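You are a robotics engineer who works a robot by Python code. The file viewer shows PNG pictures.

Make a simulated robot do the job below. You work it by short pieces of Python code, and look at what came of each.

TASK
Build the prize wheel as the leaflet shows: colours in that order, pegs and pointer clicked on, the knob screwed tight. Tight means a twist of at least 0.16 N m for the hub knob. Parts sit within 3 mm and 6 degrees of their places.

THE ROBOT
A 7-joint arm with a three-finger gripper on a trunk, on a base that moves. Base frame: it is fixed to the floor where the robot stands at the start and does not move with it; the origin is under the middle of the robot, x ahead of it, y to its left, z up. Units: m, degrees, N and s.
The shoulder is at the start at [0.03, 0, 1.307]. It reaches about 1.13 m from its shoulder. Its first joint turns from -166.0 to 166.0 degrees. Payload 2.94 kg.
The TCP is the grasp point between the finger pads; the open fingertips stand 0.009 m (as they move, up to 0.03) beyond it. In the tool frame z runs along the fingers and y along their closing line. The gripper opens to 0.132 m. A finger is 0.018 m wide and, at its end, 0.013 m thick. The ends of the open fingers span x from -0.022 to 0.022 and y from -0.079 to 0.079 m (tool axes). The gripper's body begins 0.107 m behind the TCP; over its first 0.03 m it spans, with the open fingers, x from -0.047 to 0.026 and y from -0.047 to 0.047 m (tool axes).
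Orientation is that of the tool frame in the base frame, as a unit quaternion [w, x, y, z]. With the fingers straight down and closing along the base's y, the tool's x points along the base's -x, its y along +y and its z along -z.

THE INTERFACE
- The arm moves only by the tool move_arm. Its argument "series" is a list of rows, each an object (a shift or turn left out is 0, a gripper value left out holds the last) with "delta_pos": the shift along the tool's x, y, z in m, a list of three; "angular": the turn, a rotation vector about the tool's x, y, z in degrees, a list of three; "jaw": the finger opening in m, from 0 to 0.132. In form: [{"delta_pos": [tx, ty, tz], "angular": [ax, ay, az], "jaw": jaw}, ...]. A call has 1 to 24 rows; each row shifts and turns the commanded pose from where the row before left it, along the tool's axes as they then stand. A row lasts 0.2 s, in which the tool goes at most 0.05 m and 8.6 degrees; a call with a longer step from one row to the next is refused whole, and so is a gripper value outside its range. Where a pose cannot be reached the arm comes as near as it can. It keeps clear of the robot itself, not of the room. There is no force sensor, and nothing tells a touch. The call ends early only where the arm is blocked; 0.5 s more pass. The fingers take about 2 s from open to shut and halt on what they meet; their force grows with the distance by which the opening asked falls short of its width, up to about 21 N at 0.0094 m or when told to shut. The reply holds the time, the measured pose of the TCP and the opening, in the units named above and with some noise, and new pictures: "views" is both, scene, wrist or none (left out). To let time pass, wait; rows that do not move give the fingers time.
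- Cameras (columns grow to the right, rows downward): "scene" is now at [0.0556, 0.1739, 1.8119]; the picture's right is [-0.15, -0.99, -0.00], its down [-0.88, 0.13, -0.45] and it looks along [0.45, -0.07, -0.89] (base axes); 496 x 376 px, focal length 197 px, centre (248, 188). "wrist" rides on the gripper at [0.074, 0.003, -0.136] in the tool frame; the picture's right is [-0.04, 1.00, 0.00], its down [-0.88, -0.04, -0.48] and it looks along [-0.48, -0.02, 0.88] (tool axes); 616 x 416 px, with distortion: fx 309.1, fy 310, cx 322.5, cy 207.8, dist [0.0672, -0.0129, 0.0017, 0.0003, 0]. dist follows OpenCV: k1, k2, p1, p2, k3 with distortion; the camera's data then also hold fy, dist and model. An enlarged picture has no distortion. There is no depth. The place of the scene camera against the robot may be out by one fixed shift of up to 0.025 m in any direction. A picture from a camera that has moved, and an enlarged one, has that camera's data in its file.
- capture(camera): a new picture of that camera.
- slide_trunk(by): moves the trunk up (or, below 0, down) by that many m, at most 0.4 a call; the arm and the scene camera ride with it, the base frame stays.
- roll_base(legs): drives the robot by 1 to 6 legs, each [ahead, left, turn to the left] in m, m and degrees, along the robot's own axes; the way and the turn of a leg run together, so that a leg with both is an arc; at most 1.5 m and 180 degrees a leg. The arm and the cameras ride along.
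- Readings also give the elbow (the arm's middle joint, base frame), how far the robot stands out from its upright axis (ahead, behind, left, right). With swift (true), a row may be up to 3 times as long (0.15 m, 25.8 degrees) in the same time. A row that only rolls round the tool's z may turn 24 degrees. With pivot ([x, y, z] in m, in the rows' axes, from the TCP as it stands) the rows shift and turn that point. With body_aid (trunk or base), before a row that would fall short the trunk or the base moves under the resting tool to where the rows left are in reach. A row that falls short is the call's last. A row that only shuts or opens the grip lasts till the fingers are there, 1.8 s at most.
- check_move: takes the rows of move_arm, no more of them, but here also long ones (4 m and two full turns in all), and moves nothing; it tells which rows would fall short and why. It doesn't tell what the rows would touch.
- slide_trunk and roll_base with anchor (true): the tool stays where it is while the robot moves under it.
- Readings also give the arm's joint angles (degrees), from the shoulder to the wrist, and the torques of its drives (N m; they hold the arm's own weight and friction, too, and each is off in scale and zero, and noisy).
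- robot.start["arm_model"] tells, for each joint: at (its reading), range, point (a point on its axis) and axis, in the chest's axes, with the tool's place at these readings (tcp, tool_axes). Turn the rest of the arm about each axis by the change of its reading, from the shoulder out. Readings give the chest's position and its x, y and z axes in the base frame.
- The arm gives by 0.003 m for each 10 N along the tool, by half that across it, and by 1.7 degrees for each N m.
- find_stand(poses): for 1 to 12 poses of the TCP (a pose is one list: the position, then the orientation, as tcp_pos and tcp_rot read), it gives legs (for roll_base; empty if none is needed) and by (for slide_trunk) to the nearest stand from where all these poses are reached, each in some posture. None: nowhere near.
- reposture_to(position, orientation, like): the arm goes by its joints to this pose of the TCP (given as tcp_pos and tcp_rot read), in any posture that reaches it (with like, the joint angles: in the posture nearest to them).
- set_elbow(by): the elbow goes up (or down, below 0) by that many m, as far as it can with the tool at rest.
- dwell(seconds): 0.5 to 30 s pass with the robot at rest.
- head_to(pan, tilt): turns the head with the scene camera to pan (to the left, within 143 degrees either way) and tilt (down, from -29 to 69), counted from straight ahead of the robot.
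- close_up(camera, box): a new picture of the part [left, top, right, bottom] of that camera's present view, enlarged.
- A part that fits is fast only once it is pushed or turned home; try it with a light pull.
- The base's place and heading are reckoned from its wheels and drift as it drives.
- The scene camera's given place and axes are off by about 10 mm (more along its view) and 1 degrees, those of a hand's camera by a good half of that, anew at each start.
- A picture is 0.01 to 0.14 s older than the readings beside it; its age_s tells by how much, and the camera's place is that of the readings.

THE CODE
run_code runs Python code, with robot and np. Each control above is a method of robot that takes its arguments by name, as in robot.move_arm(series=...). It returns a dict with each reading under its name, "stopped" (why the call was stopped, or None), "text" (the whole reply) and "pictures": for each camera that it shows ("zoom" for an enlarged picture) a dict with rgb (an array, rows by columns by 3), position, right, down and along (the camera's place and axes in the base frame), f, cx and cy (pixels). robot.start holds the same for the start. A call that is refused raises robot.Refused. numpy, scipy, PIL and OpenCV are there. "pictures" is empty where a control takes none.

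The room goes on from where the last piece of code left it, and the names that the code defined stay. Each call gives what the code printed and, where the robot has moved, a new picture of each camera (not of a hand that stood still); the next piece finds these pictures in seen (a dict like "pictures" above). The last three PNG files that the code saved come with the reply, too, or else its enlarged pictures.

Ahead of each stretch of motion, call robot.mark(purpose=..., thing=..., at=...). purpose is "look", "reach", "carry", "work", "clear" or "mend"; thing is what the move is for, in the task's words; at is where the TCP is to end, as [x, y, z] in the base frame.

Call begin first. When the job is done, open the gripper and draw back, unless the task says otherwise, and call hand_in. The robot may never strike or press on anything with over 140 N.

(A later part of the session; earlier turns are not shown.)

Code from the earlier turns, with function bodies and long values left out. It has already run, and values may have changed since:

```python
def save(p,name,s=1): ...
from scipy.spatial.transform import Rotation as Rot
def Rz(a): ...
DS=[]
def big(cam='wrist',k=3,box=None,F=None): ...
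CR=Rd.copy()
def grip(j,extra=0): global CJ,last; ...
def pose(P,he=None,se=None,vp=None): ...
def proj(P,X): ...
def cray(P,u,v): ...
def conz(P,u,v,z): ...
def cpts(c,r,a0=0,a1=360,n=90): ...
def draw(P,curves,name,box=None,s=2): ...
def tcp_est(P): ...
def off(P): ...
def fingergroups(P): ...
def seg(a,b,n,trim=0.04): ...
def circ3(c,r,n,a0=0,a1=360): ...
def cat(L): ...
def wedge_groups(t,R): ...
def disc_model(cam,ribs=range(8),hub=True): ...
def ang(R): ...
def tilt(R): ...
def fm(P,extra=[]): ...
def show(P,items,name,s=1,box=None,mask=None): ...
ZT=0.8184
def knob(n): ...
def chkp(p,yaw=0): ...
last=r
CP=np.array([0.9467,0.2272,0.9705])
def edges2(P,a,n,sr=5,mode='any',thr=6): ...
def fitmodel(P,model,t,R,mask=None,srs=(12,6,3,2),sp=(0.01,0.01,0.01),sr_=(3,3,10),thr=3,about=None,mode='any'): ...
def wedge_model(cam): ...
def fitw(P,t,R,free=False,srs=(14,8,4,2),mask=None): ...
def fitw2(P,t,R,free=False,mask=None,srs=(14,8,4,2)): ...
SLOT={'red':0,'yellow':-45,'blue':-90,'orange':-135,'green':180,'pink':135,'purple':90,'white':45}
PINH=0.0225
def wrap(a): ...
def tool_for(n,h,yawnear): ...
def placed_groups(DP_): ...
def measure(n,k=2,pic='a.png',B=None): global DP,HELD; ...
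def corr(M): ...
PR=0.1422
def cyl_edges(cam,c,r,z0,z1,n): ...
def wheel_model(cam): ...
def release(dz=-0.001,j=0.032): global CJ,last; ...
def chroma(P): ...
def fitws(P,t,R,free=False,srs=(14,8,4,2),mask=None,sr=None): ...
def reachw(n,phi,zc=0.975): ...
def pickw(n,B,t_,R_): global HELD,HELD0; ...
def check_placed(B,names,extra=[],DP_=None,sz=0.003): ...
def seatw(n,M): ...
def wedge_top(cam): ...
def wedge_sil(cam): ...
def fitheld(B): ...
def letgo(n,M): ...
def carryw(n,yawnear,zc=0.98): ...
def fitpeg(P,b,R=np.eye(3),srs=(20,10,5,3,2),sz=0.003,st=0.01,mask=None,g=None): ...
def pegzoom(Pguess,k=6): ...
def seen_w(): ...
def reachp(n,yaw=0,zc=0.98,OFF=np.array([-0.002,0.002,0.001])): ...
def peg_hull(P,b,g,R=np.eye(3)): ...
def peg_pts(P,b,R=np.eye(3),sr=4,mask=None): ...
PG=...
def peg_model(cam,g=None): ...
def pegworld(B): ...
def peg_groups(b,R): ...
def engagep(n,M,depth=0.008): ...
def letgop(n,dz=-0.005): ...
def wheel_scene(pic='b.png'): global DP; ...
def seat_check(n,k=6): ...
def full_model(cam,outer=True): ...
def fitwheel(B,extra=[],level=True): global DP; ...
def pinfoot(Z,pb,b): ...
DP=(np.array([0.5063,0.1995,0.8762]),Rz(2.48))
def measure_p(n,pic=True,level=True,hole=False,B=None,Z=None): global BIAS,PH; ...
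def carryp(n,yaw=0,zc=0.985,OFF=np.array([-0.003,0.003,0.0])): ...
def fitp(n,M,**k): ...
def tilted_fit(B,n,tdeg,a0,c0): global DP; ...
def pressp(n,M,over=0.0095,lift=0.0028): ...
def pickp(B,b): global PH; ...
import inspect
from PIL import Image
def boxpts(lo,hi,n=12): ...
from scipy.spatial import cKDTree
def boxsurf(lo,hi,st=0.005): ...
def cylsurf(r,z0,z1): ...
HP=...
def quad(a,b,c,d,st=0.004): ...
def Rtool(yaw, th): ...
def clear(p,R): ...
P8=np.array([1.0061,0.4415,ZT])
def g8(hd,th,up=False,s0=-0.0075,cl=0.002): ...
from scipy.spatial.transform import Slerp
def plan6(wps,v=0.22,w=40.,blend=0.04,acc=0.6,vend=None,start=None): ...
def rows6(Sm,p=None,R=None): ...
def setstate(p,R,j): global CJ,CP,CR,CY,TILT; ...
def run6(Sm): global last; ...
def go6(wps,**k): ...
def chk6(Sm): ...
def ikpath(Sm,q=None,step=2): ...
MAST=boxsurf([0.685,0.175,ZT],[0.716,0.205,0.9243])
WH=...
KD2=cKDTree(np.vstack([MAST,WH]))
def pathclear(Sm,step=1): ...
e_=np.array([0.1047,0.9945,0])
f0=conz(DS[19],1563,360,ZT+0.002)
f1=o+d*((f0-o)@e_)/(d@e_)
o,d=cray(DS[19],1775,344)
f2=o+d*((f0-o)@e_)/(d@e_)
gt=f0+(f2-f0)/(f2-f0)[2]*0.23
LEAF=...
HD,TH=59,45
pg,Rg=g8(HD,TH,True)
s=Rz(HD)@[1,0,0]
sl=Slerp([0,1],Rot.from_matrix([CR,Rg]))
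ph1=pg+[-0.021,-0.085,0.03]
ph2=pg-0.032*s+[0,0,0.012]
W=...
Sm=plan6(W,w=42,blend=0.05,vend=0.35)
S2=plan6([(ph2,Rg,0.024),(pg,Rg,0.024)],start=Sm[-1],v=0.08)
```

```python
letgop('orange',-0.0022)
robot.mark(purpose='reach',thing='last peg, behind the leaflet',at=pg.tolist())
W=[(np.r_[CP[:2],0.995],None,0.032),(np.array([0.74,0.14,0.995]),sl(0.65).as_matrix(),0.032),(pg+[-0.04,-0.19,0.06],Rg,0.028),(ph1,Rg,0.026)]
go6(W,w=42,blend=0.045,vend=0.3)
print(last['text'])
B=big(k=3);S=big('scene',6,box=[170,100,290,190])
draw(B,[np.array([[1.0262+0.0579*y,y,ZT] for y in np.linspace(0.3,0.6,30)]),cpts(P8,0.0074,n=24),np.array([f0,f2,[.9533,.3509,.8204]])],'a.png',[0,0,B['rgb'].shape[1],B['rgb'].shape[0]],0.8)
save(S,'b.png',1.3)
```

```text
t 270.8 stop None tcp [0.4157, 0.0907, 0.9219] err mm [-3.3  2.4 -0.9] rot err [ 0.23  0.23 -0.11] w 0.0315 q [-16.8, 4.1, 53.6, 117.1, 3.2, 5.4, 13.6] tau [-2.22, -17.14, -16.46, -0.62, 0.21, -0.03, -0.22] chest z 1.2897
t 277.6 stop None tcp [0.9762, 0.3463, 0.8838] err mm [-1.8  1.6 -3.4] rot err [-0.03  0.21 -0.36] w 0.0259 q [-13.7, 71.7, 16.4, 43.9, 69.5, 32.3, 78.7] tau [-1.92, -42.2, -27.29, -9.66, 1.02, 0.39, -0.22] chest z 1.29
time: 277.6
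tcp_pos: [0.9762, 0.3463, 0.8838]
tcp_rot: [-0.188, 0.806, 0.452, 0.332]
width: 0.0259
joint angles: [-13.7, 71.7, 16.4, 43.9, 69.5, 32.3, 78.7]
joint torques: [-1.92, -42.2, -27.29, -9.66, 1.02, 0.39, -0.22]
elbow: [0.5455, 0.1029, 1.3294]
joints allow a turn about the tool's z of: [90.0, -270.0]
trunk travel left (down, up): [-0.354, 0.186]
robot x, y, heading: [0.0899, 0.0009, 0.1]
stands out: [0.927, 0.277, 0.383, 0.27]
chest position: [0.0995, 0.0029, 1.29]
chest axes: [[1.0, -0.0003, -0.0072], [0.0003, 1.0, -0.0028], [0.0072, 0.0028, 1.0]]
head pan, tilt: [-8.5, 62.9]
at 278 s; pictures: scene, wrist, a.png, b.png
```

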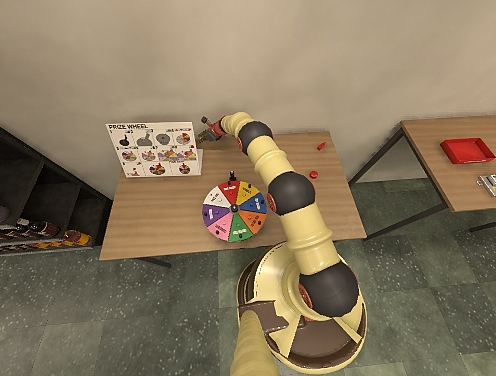

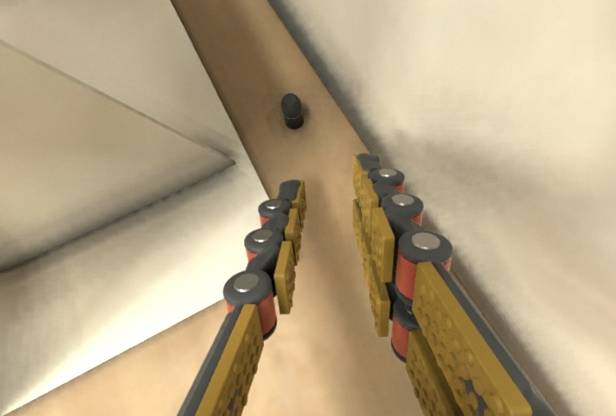

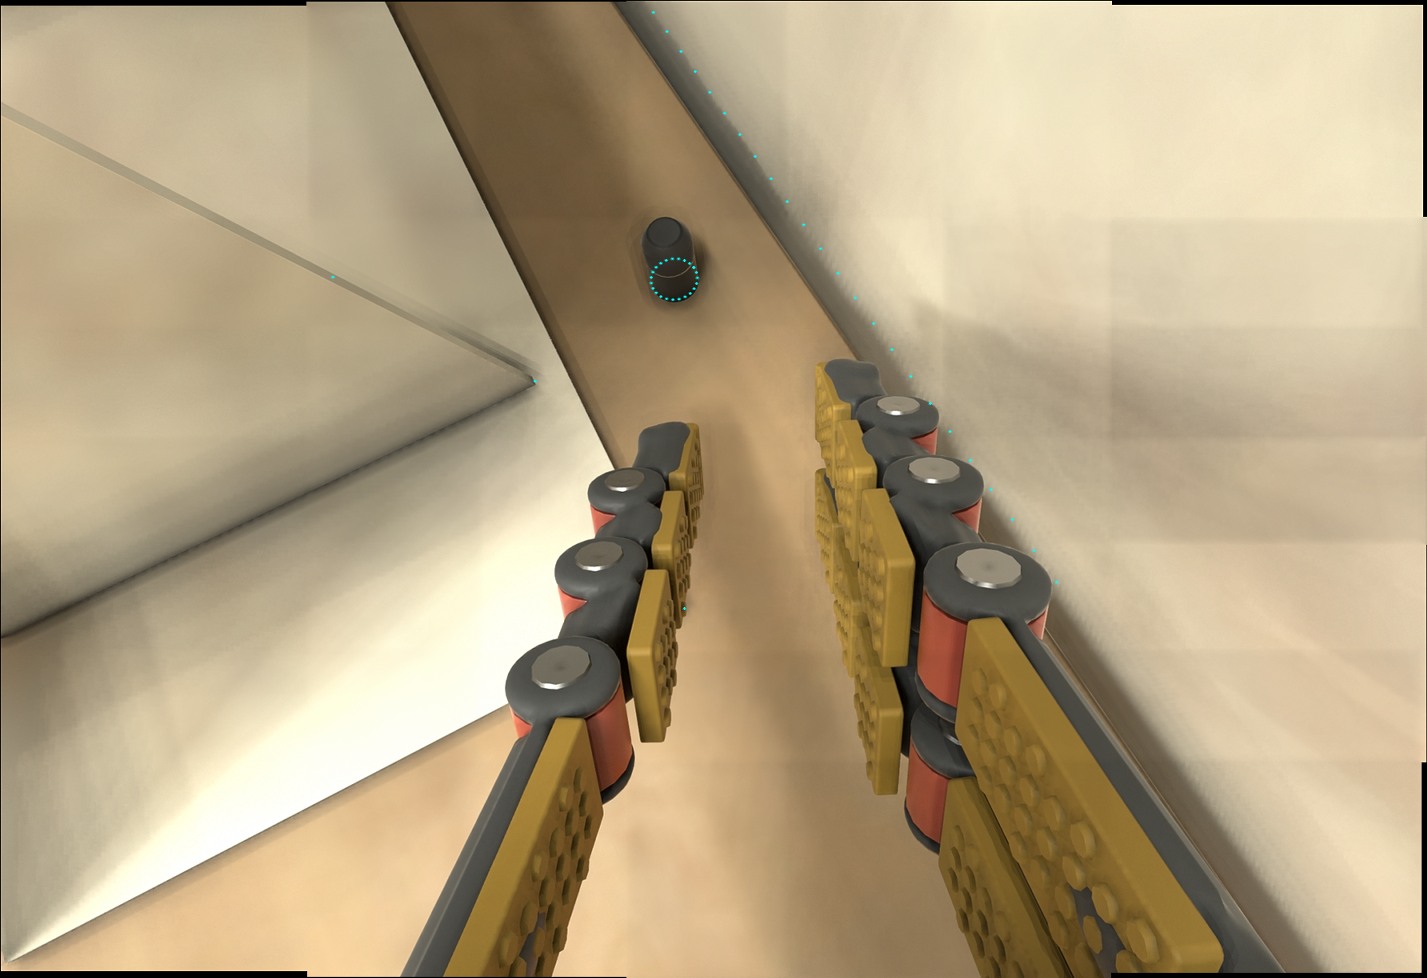

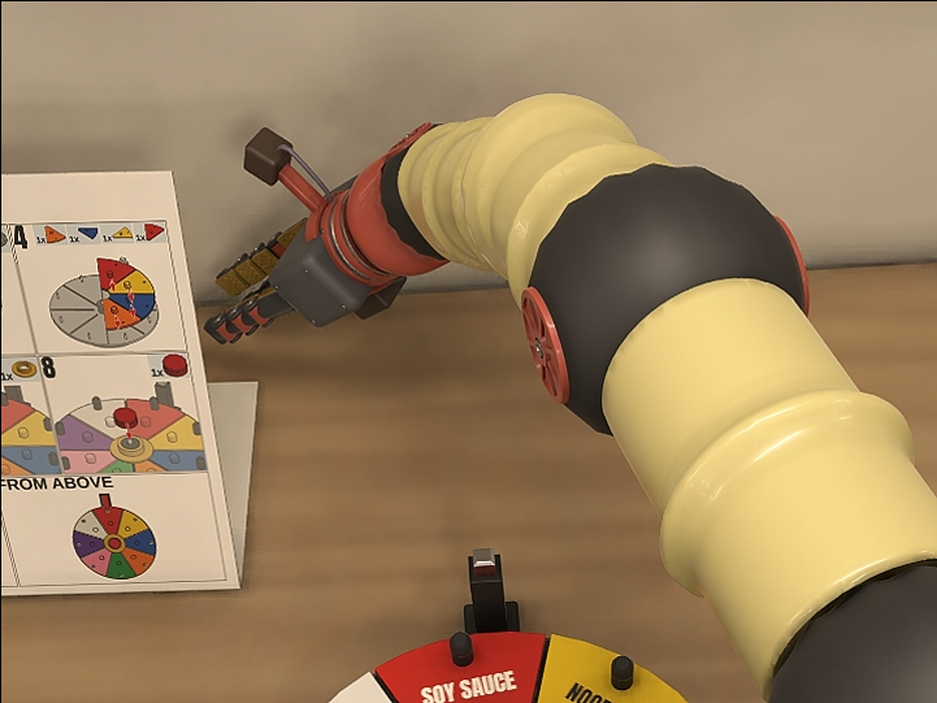

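```python
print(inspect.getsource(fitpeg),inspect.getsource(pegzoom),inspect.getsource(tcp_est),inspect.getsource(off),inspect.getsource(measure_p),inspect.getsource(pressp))
Z=pegzoom(P8+[0,0,0.012],6);b,R_,q=fitpeg(Z,P8,srs=(30,20,10,5,3,2),sz=0.003)
print(b,q,(off(Z)*1000).round(1));show(Z,[(peg_model,b,R_)],'a.png',1.5)
b_,R_,q=fitpeg(Z,P8,srs=(30,20,10,5,3,2),sz=0.0003);print(b_,q)
```

```text
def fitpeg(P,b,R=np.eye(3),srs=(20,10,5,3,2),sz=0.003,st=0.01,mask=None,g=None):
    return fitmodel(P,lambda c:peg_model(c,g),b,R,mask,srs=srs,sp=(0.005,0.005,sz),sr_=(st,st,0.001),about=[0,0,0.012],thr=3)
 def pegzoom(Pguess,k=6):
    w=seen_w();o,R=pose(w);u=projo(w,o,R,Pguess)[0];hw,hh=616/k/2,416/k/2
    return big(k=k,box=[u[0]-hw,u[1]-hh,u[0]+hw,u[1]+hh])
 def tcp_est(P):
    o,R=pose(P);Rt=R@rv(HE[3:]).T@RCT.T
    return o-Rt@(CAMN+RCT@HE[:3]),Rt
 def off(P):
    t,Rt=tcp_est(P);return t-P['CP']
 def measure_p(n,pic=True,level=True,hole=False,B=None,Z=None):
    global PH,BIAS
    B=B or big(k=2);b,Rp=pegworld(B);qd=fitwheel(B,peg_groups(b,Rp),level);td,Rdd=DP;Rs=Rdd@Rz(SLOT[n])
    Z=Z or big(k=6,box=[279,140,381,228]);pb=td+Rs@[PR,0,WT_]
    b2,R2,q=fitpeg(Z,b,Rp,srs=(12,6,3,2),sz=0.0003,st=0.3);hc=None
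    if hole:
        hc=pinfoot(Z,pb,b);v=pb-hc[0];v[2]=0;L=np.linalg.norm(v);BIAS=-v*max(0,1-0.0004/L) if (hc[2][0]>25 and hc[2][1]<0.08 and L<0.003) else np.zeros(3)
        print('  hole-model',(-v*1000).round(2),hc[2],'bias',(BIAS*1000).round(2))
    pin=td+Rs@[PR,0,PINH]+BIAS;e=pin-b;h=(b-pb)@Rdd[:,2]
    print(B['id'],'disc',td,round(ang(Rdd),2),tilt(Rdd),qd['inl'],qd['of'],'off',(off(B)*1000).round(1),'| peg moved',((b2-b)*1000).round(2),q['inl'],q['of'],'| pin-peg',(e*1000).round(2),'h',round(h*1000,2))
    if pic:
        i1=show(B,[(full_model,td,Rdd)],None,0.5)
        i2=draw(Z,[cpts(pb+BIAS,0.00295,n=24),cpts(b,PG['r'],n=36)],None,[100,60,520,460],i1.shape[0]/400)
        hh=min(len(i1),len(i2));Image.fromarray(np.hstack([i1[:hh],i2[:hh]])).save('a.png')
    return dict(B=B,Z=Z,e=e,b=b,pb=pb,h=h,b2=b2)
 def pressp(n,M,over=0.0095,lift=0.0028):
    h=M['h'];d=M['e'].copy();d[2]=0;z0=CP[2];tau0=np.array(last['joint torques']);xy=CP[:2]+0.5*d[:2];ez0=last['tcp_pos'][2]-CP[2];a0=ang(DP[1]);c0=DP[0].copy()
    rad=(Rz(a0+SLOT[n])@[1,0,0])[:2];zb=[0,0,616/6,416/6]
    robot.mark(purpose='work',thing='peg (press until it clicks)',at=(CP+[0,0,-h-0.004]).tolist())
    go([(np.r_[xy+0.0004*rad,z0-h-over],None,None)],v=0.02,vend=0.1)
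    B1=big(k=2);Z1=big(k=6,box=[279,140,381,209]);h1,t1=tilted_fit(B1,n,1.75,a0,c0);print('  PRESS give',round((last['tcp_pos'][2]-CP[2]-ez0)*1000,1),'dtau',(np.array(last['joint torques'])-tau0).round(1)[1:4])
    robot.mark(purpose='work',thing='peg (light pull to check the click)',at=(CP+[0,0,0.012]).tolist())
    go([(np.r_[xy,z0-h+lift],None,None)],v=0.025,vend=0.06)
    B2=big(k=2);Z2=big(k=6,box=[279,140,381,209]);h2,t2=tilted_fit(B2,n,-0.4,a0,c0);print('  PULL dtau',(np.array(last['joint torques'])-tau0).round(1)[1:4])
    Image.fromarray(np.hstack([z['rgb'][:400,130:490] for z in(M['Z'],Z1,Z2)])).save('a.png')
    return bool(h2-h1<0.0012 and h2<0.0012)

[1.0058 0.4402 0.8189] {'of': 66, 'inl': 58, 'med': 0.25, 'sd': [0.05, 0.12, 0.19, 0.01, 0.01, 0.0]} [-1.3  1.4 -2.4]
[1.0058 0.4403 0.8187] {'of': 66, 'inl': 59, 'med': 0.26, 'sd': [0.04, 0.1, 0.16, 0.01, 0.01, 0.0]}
at 278 s; pictures: a.png
```

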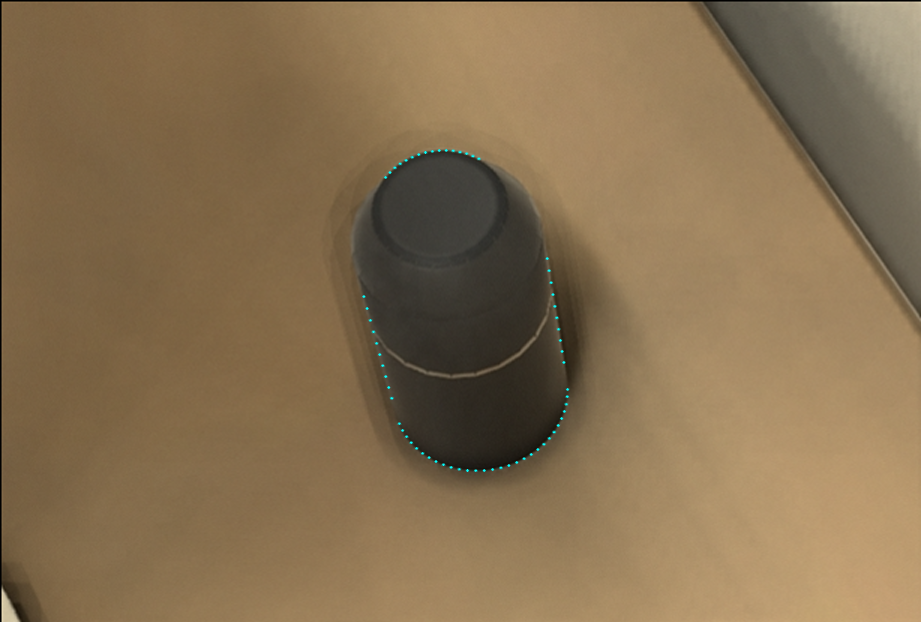

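```python
P8=np.array([1.0058,0.4403,0.8187]);OF=np.array([-0.0013,0.0014,-0.0027])
pg,Rg=g8(HD,TH,True,s0=-0.007);ph2=pg-0.034*s+[0.002,-0.001,0.014];ph3=pg-0.005*s+[0,0,0.005]
go6([(ph2-OF,Rg,0.025),(ph3-OF,Rg,0.025)],v=0.08,blend=0.015,vend=0.15)
Z=big(k=6,box=[275,125,385,225]);b,R_,q=fitpeg(Z,P8,srs=(30,20,10,5,3,2),sz=0.002,mask=fm(Z))
t,Rt=tcp_est(Z);print(b,q,(off(Z)*1000).round(1),'to go',((pg+(b-P8)-t)*1000).round(1),'rot',np.degrees(Rot.from_matrix(Rt@Rg.T).as_rotvec()).round(2))
show(Z,[(peg_model,b,R_)],'a.png',1.3)
```

```text
t 279.3 stop None tcp [0.9951, 0.4256, 0.8629] err mm [-2.1  3.2 -2.3] rot err [-0.12  0.28 -0.25] w 0.0264 q [-18.7, 87.2, 4.0, 32.4, 57.9, 32.5, 96.0] tau [-1.62, -45.4, -28.36, -10.39, 1.11, -0.31, -0.23] chest z 1.29
[1.0046 0.4403 0.8208] {'of': 66, 'inl': 60, 'med': 0.14, 'sd': [0.03, 0.04, 0.16, 0.01, 0.01, 0.0]} [-2.5  2.1 -1.9] to go [ 2.5  3.6 -3.7] rot [-0.13  0.41 -0.42]
at 279 s; pictures: scene, wrist, a.png
```

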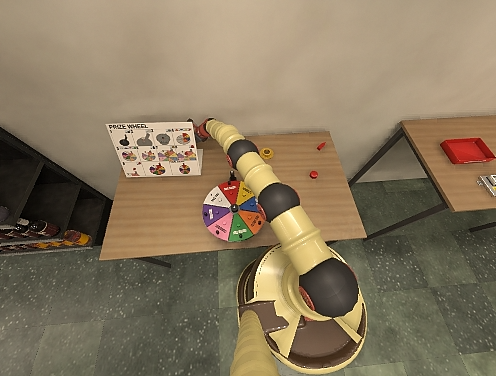

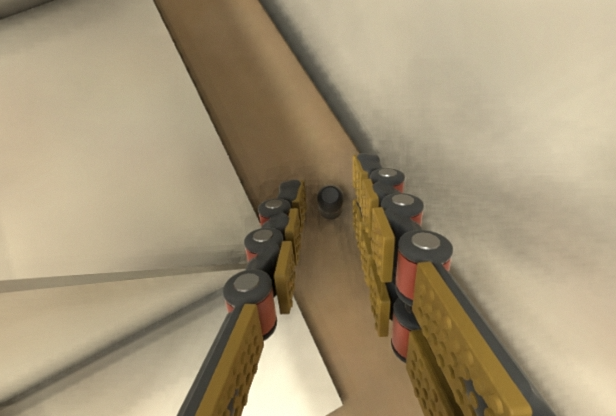

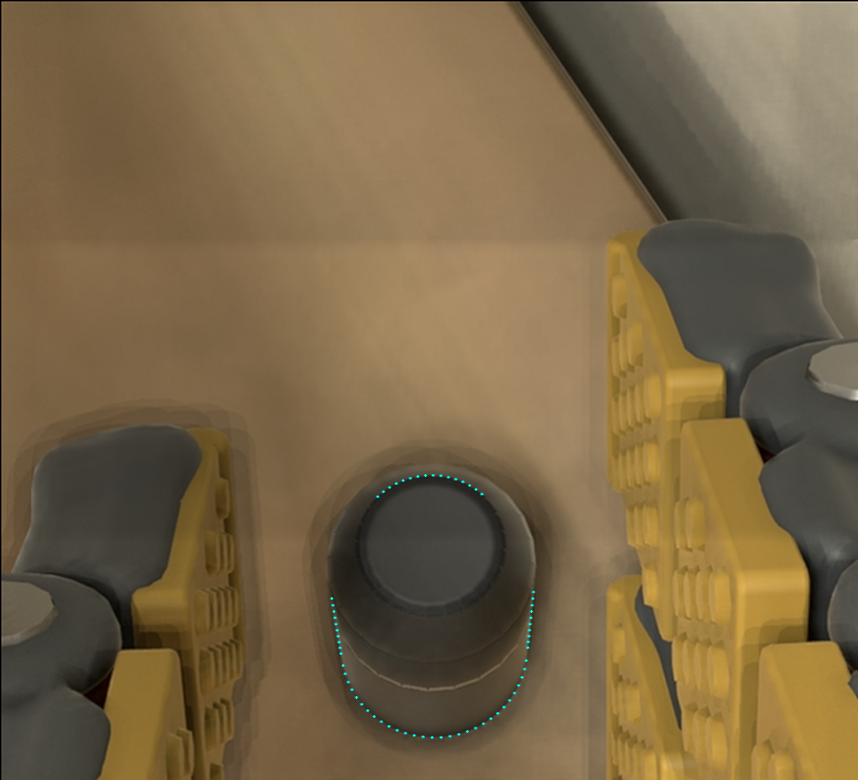

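```python
go6([(CP+[0.0027,0.0039,-0.0046],None,0.024)],v=0.04,vend=0.15)
grip(0.0)
Z=big(k=6,box=[275,135,385,225]);t,Rt=tcp_est(Z)
b,R_,q=fitpeg(Z,np.r_[b[:2],0.8197],srs=(20,10,5,3,2),sz=0.002,st=0.3)
print(b,q,tilt(R_),(off(Z)*1000).round(1),'in tool',(Rt.T@(b-t)*1000).round(2),'lowest',(Rt@[-.022,0.01,.03]+t)[2])
show(Z,[(peg_model,b,R_)],'a.png',1.3)
```

```text
t 280.5 stop None tcp [0.9985, 0.4294, 0.858] err mm [-1.4  3.1 -2.6] rot err [ 0.01  0.06 -0.24] w 0.0239 q [-18.9, 90.1, 2.2, 30.1, 56.3, 33.0, 98.0] tau [-2.21, -45.35, -28.46, -11.16, 1.12, -0.33, -0.21] chest z 1.29
t 282.0 stop None tcp [0.9969, 0.4285, 0.8581] err mm [-3.   2.2 -2.5] rot err [-0.21  0.23 -0.29] w 0.0148 q [-18.9, 89.4, 2.6, 30.7, 56.4, 32.8, 97.8] tau [-1.98, -44.78, -28.82, -11.32, 1.11, -0.25, -0.2] chest z 1.29
[1.0031 0.4404 0.8213] {'of': 48, 'inl': 41, 'med': 0.18, 'sd': [0.05, 0.08, 0.37, 0.18, 0.13, 0.0]} [ 0.08 -0.22] [-3.1  2.7 -2. ] in tool [-17.06  -0.38  35.57] lowest 0.821734632332815
at 282 s; pictures: scene, wrist, a.png
```

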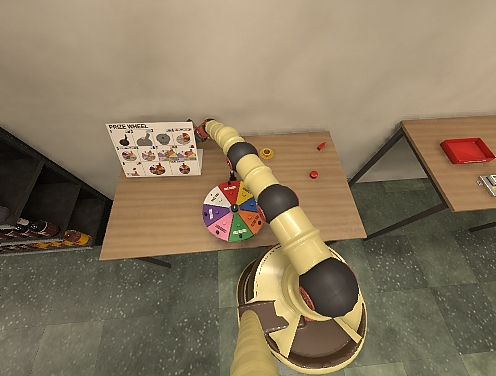

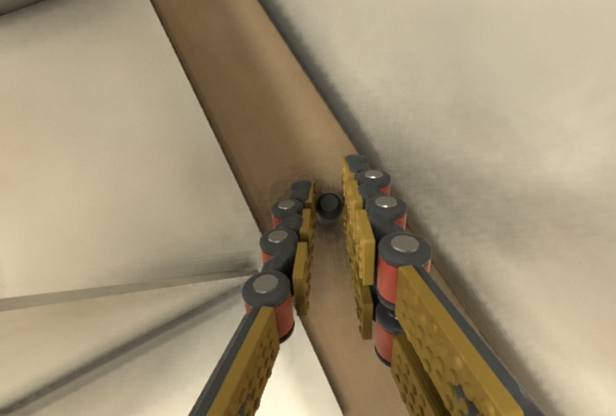

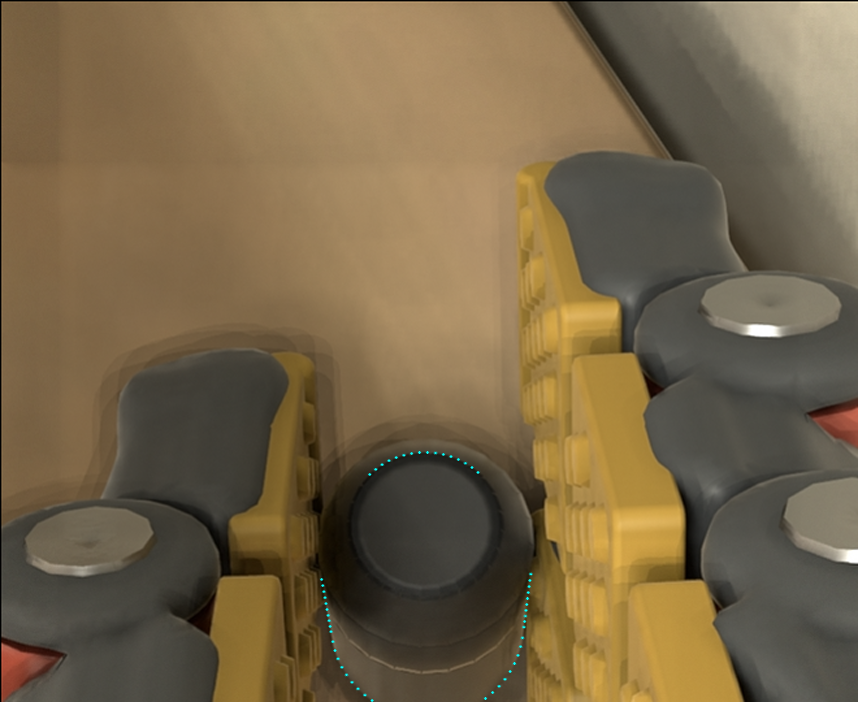

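```python
print(PG)
Z=big(k=6,box=[279,172,381,241]);t,Rt=tcp_est(Z)
for sz in (0.003,0.00005):
    b,R_,q=fitpeg(Z,np.r_[1.0033,0.4408,0.8195],srs=(20,10,5,3,2),sz=sz,st=0.3)
    print(b,q,tilt(R_),'in tool',(Rt.T@(b-t)*1000).round(2))
show(Z,[(peg_model,b,R_)],'a.png',2)
```

```text
{'r': 0.007372998259184415, 'H': 0.02567527058043636, 'rt': 0.005162521170563474, 'hc': 0.021565612280481282}
[1.0031 0.4404 0.8218] {'of': 66, 'inl': 53, 'med': 0.31, 'sd': [0.05, 0.09, 0.38, 0.13, 0.1, 0.0]} [-0.11 -0.44] in tool [-16.75  -0.36  35.24]
[1.0034 0.4407 0.8195] {'of': 66, 'inl': 41, 'med': 0.41, 'sd': [0.02, 0.02, 0.05, 0.08, 0.09, 0.0]} [0.26 0.22] in tool [-18.01  -0.32  37.14]
at 282 s; pictures: a.png
```

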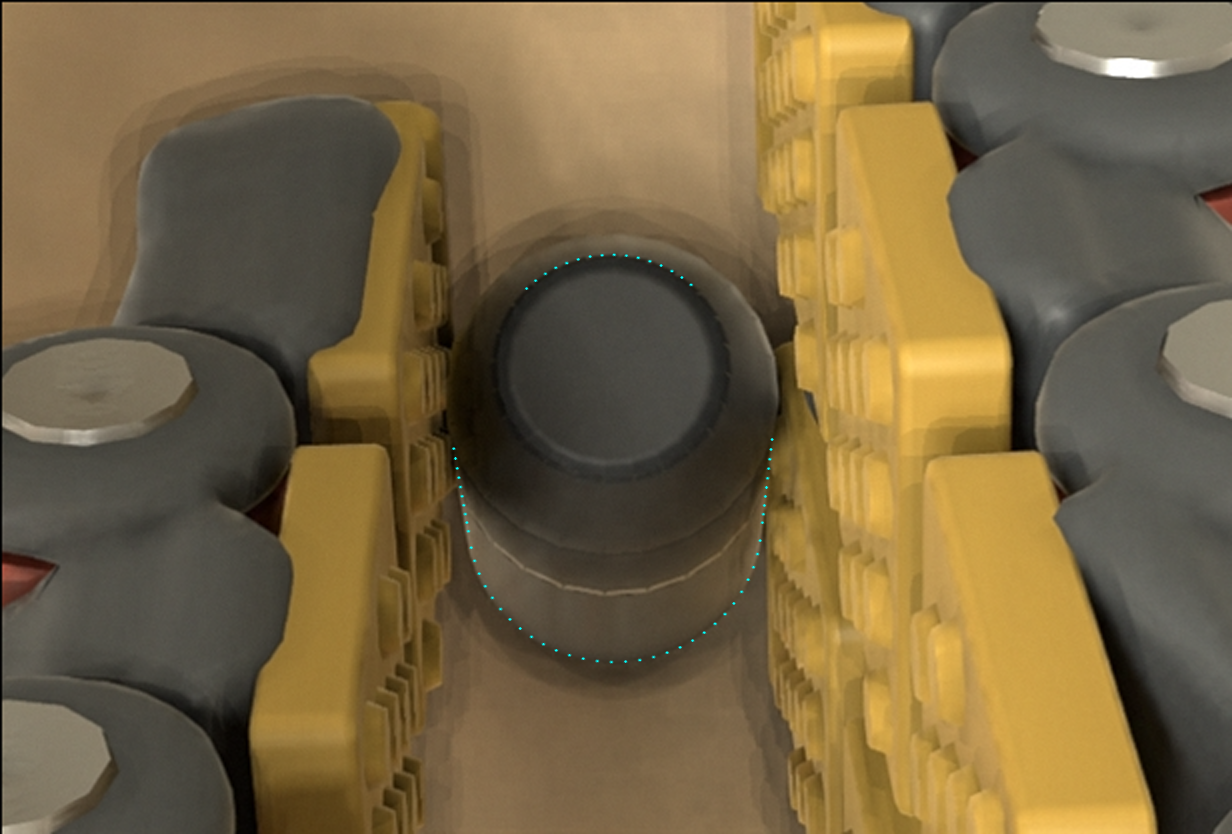

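```python
b,R_,q=fitpeg(Z,np.r_[1.0033,0.4406,0.8203],srs=(10,5,3,2),sz=0.00005,st=0.15)
PH=(Rt.T@(b-t),Rt.T@R_);print((PH[0]*1000).round(2),tilt(R_))
DP=(np.array([0.5063,0.1995,0.8762]),Rz(ang(DP[1])));wheel_scene('a.png')
td,Rdd=DP;pin=td+Rz(ang(Rdd)+SLOT['white'])@[PR,0,0]+[0,0,PINH+0.009];print(pin)
for hd2 in (115,130):
    R2_=Rtool(hd2-180,-TH);p2=pin-R2_@PH[0];OF2=np.array([-0.003,0.003,-0.001])
    sl2=Slerp([0,1],Rot.from_matrix([CR,R2_]))
    W=[(CP+[-0.014,-0.028,0.014],None,None),(CP+[-0.024,-0.09,0.032],None,None),(CP+[-0.06,-0.17,0.075],None,None),(np.array([0.76,0.25,0.99]),sl2(0.55).as_matrix(),None),(np.r_[p2[:2],0.99]-OF2,R2_,None),(p2-OF2,R2_,None)]
    Sm=plan6(W,w=42,blend=0.04,vend=0.25,v=0.2);chk6(Sm);ikpath(Sm,step=3)
pathclear(Sm)
```

```text
[-17.56  -0.34  36.46] [0.1 0. ]
scene wheel [0.5068 0.1998 0.8763] 5.21 [ 0.1  -0.41] 298 442
[0.5973 0.3088 0.9077]
18 every row is in reach
0 [0.995 0.417 0.865] [-18.  87.   5.  32.  59.  33.  94.] 0.0
3 [0.968 0.319 0.902] [-11.  68.  19.  47.  71.  34.  75.] 0.0
6 [0.898 0.255 0.948] [-6. 52. 29. 60. 73. 40. 60.] 0.0
9 [0.788 0.251 0.981] [-5. 41. 33. 70. 66. 50. 49.] 0.0
12 [0.677 0.274 0.991] [-8. 34. 36. 78. 59. 55. 39.] 0.0
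15 [0.606 0.294 0.966] [-12.  34.  39.  81.  56.  56.  32.] 0.0
17 [0.606 0.294 0.947] [-12.  36.  39.  79.  57.  56.  31.] 0.0
18 every row is in reach
0 [0.995 0.416 0.865] [-18.  87.   5.  32.  59.  33.  94.] 0.0
3 [0.967 0.317 0.903] [-11.  67.  20.  47.  71.  34.  74.] 0.0
6 [0.9   0.255 0.948] [-6. 53. 28. 59. 72. 41. 61.] 0.0
9 [0.789 0.251 0.981] [-5. 45. 30. 67. 60. 55. 49.] 0.0
12 [0.678 0.275 0.991] [-9. 40. 32. 73. 50. 63. 39.] 0.0
15 [0.609 0.296 0.967] [-13.  40.  34.  74.  45.  64.  31.] 0.0
17 [0.609 0.296 0.947] [-13.  42.  34.  73.  45.  64.  30.] 0.0
0 [0.995 0.416 0.865] leaf [19, 21, 33, 41] wall 10 table 10 wheel 176
1 [0.984 0.387 0.878] leaf [28, 29, 48, 28] wall 19 table 22 wheel 170
2 [0.978 0.351 0.889] leaf [40, 49, 81, 39] wall 23 table 33 wheel 154
3 [0.967 0.317 0.903] leaf [54, 69, 115, 54] wall 32 table 48 wheel 145
4 [0.953 0.285 0.92 ] leaf [82, 98, 148, 76] wall 44 table 65 wheel 140
5 [0.928 0.261 0.937] leaf [91, 125, 178, 100] wall 67 table 81 wheel 127
6 [0.9   0.255 0.948] leaf [82, 149, 197, 117] wall 97 table 92 wheel 117
7 [0.863 0.254 0.959] leaf [77, 166, 211, 133] wall 135 table 103 wheel 106
8 [0.826 0.252 0.97 ] leaf [76, 171, 224, 150] wall 168 table 114 wheel 91
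9 [0.789 0.251 0.981] leaf [84, 175, 233, 174] wall 182 table 125 wheel 71
10 [0.753 0.254 0.988] leaf [104, 179, 237, 197] wall 192 table 132 wheel 64
11 [0.716 0.263 0.99 ] leaf [126, 183, 235, 215] wall 206 table 135 wheel 62
12 [0.678 0.275 0.991] leaf [143, 190, 231, 231] wall 220 table 135 wheel 52
13 [0.641 0.286 0.991] leaf [165, 191, 229, 249] wall 236 table 135 wheel 45
14 [0.617 0.293 0.988] leaf [181, 187, 225, 259] wall 242 table 132 wheel 40
15 [0.609 0.296 0.967] leaf [177, 184, 221, 256] wall 251 table 111 wheel 19
16 [0.609 0.296 0.952] leaf [170, 179, 216, 249] wall 251 table 97 wheel 5
17 [0.609 0.296 0.947] leaf [168, 177, 214, 247] wall 251 table 91 wheel 3
at 282 s; pictures: scene, wrist, a.png
```

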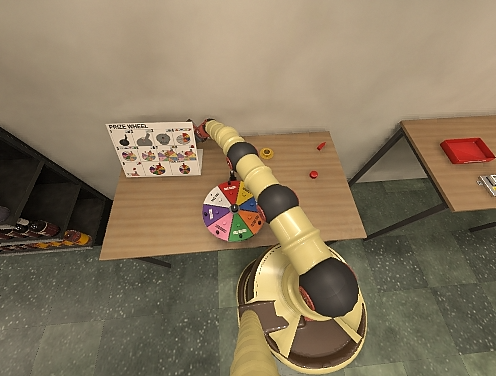

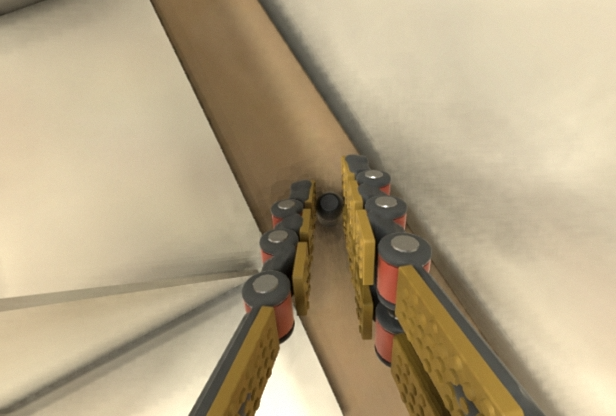

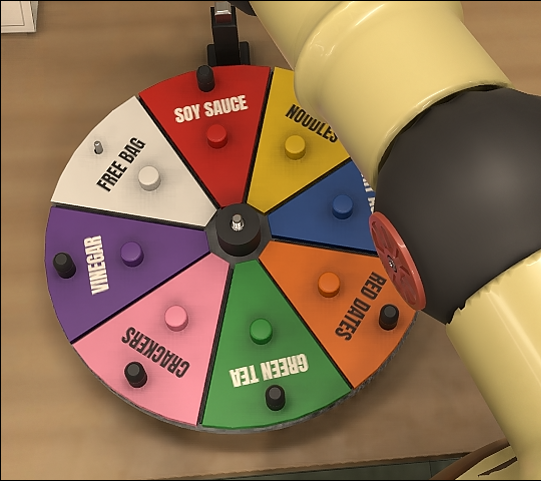

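```python
R2_=Rtool(132-180,-TH);p2=pin-R2_@PH[0];sl2=Slerp([0,1],Rot.from_matrix([CR,R2_]))
robot.mark(purpose='carry',thing='peg onto the pin of the white wedge',at=(p2-[0,0,0.023]).tolist())
W=[(CP+[-0.013,-0.027,0.015],None,None),(CP+[-0.023,-0.09,0.032],None,None),(CP+[-0.06,-0.17,0.075],None,None),(np.array([0.76,0.25,0.99]),sl2(0.55).as_matrix(),None),(np.r_[p2[:2],0.99]-OF2,R2_,None),(p2-OF2,R2_,None)]
go6(W,w=42,blend=0.04,vend=0.25,v=0.2,acc=0.35)
B=big(k=2);Z=big(k=6,box=[279,172,381,241])
M=measure_p('white',hole=True,B=B,Z=Z);save(Z,'b.png',1.5)
```

```text
t 287.1 stop None tcp [0.6048, 0.299, 0.9446] err mm [-4.7  2.9 -2.3] rot err [ 0.08  0.06 -0.31] w 0.0148 q [-14.4, 41.9, 33.9, 73.2, 44.7, 63.8, 30.2] tau [-1.67, -34.05, -22.01, -5.35, 1.13, 1.36, -0.25] chest z 1.2914
  hole-model [ 0.66  0.18 -0.  ] (29, 0.047) bias [ 0.27  0.07 -0.  ]
205 disc [0.5047 0.2009 0.8748] 5.1 [-0.12 -0.13] 126 203 off [-4.   3.9 -2.1] | peg moved [ 0.07 -0.11  0.21] 55 66 | pin-peg [-0.23  0.19 -8.86] h 23.36
at 287 s; pictures: scene, wrist, a.png, b.png
```

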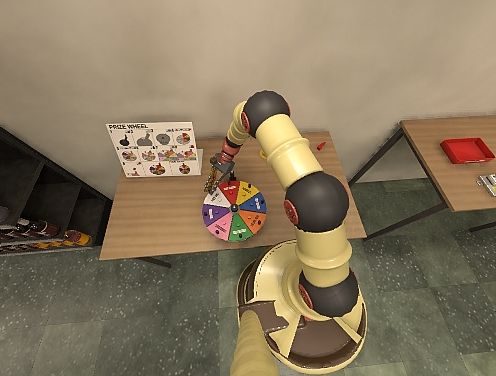

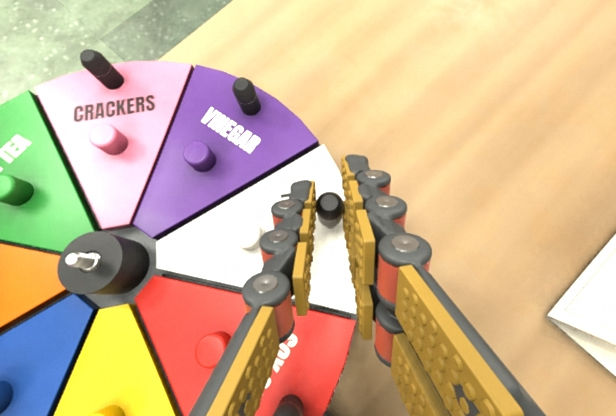

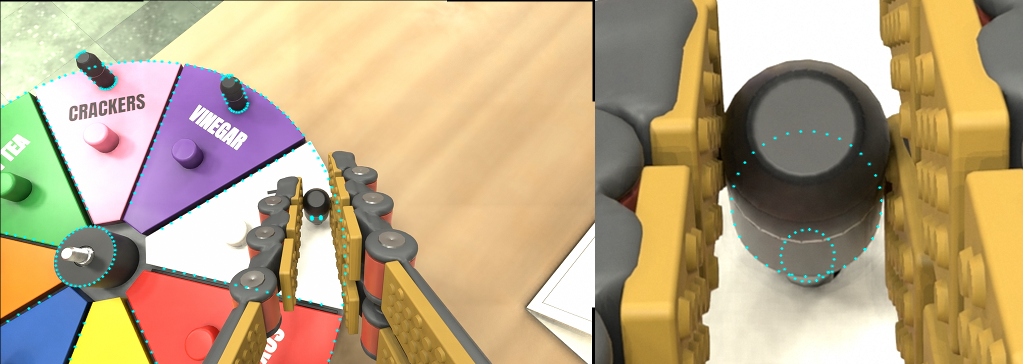

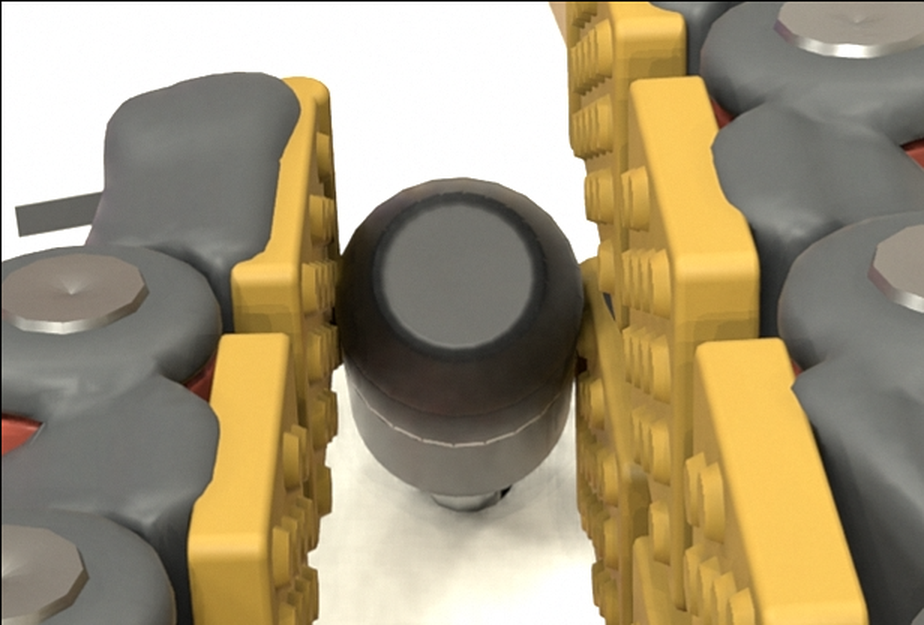

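```python
o,_=pose(Z);f=conz(Z,466/1.5,512/1.5,M['pb'][2]);az=(o-f)[:2];az/=np.linalg.norm(az);c=f[:2]-az*0.00295
s2=Rz(132)@[1,0,0];l2=Rz(42)@[1,0,0]
print('foot-peg',((c-M['b'][:2])*1000).round(2),'along',(c-M['b'][:2])@s2[:2]*1000,'lat',(c-M['b'][:2])@l2[:2]*1000)
S=big('scene',6,box=[190,160,272,222],F=197*12)
td,Rdd,q=fitmodel(S,full_model,[0.5068,0.1997,0.876],Rz(5.1),None,srs=(14,8,4,2),sr_=(0.3,0.3,10),sp=(.001,.001,.0005));print(td,ang(Rdd),q)
pS=td+Rdd@Rz(SLOT['white'])@[PR,0,0];u=proj(S,pS[None]+[0,0,0.025])[0]
draw(S,[cpts(pS+[0,0,PINH],0.00295,n=16),cpts(pS+[0,0,PINH+0.009],0.0074,n=24)],'a.png',[u[0]-90,u[1]-90,u[0]+90,u[1]+70],6)
```

```text
foot-peg [ 0.33 -0.11] along -0.29678394632887656 lat 0.17042383411431844
[0.5068 0.1996 0.8765] 5.147788950074381 {'of': 349, 'inl': 226, 'med': 0.45, 'sd': [0.1, 0.03, 0.22, 0.06, 0.05, 0.03]}
at 287 s; pictures: a.png
```

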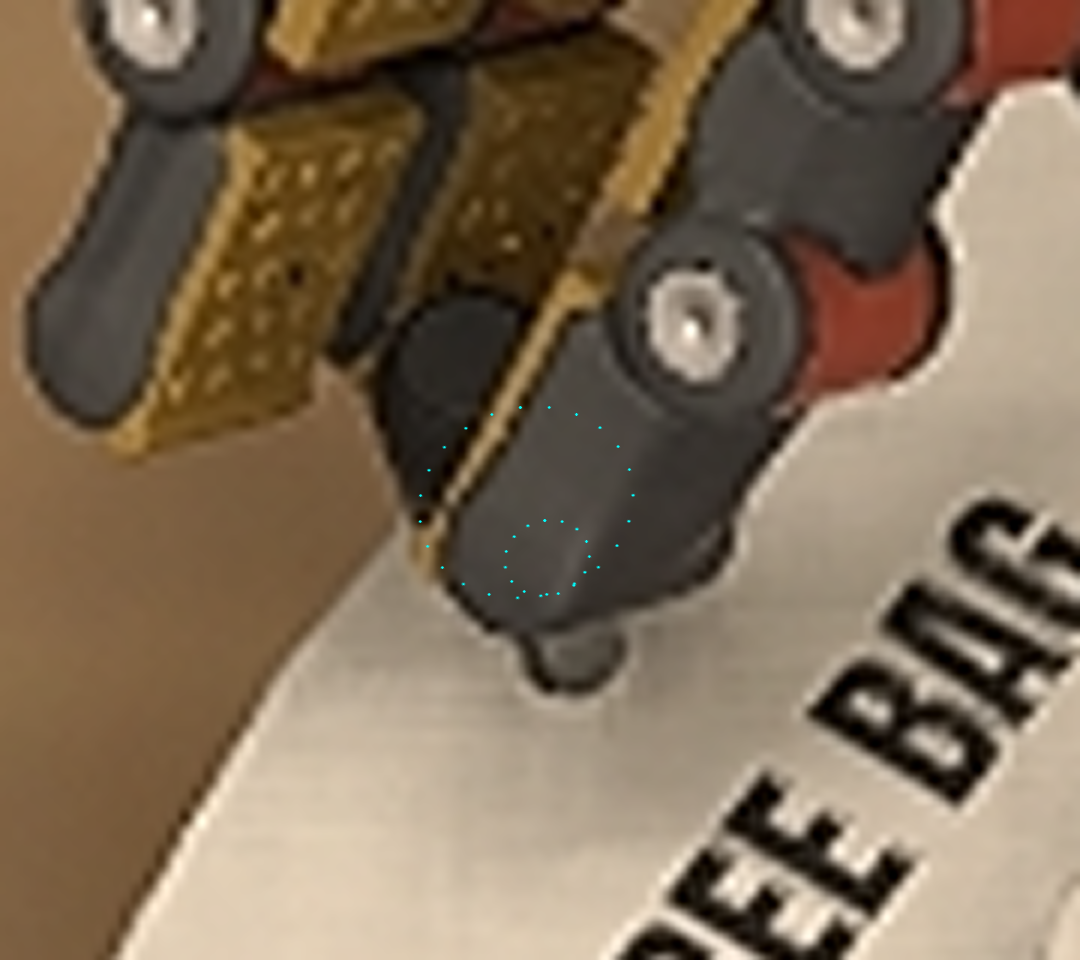

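```python
gap=-M['e'][2]
go6([(CP+[0.0001,0,-gap-0.008],None,None)],v=0.025,vend=0.1)
B=big(k=2);Z=big(k=6,box=[279,172,381,241])
M=measure_p('white',B=B,Z=Z);save(Z,'b.png',1.5)
```

```text
t 288.1 stop None tcp [0.6064, 0.2993, 0.9295] err mm [-3.2  3.2 -0.5] rot err [ 0.14  0.2  -0.33] w 0.0148 q [-14.5, 43.9, 34.0, 71.9, 44.8, 63.3, 29.7] tau [-2.71, -34.57, -23.07, -5.98, 1.4, 1.0, -0.23] chest z 1.2914
208 disc [0.5049 0.2006 0.8756] 5.22 [ 0.01 -0.11] 125 195 off [-3.1  3.9 -1.2] | peg moved [ 0.05 -0.1   0.12] 50 66 | pin-peg [-1.01  0.21  7.59] h 6.91
at 288 s; pictures: scene, wrist, a.png, b.png
```

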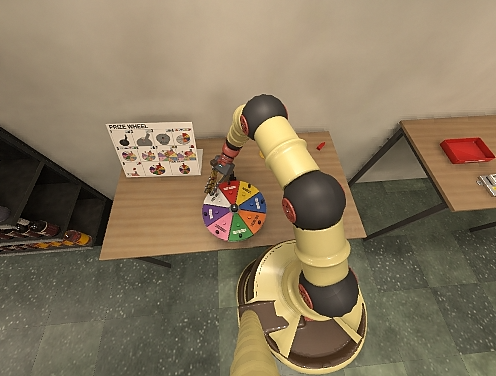

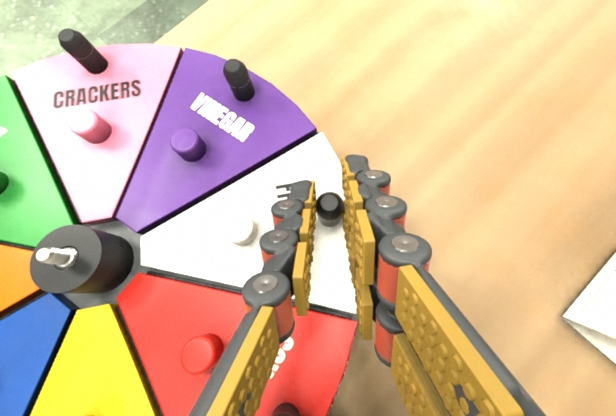

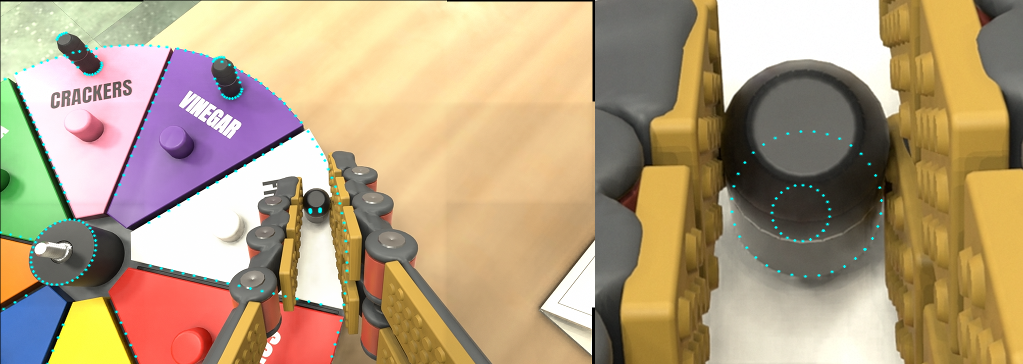

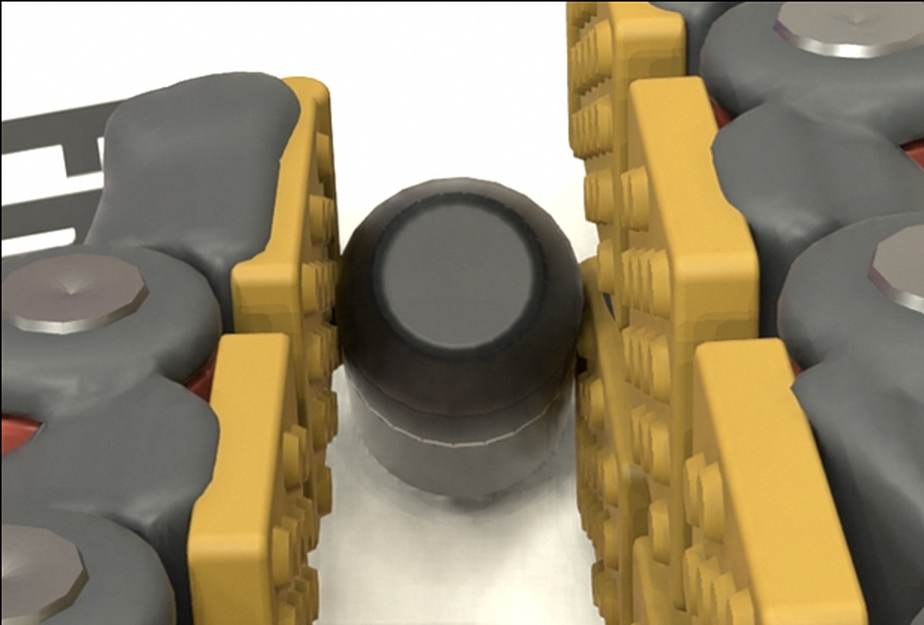

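```python
n='white';h=M['h'];z0=CP[2];tau0=np.array(last['joint torques']);xy=CP[:2]+0.5*M['e'][:2];ez0=last['tcp_pos'][2]-CP[2];a0=ang(DP[1]);c0=DP[0].copy();rad=(Rz(a0+SLOT[n])@[1,0,0])[:2]
robot.mark(purpose='work',thing='peg (press until it clicks)',at=(CP+[0,0,-h-0.004]).tolist())
go6([(np.r_[xy+0.0004*rad+0.0006*s2[:2],z0-h-0.0093],None,None)],v=0.02,vend=0.1)
B1=big(k=2);Z1=big(k=6,box=[279,172,381,241]);h1,t1=tilted_fit(B1,n,1.75,a0,c0)
print('give',round((last['tcp_pos'][2]-CP[2]-ez0)*1000,1),'dtau',(np.array(last['joint torques'])-tau0).round(1))
b,Rp=pegworld(Z1);b2,R2,q=fitpeg(Z1,b,Rp,srs=(12,6,3,2),sz=0.0003,st=2);print('peg moved',(b2-b)*1000,tilt(R2),q)
show(B1,[(full_model,*DP)],'a.png',0.8);save(Z1,'b.png',1.5)
```

```text
t 289.2 stop None tcp [0.6055, 0.2997, 0.9205] err mm [-3.5  2.8  6.7] rot err [ 0.16  0.65 -0.08] w 0.0148 q [-14.4, 45.7, 33.7, 70.5, 44.7, 63.7, 29.8] tau [-2.54, -26.67, -18.76, -5.48, 0.94, -2.29, -0.3] chest z 1.2908
   210 [0.5047 0.1998 0.877 ] 4.98 tilt to peg 1.48 134 182 h 0.59
give 7.2 dtau [ 0.2  7.9  4.3  0.5 -0.5 -3.3 -0.1]
peg moved [ 0.0168 -0.6359  0.3511] [-0.76  3.38] {'of': 66, 'inl': 43, 'med': 0.28, 'sd': [0.06, 0.06, 0.27, 0.12, 0.15, 0.0]}
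at 289 s; pictures: scene, wrist, a.png, b.png
```

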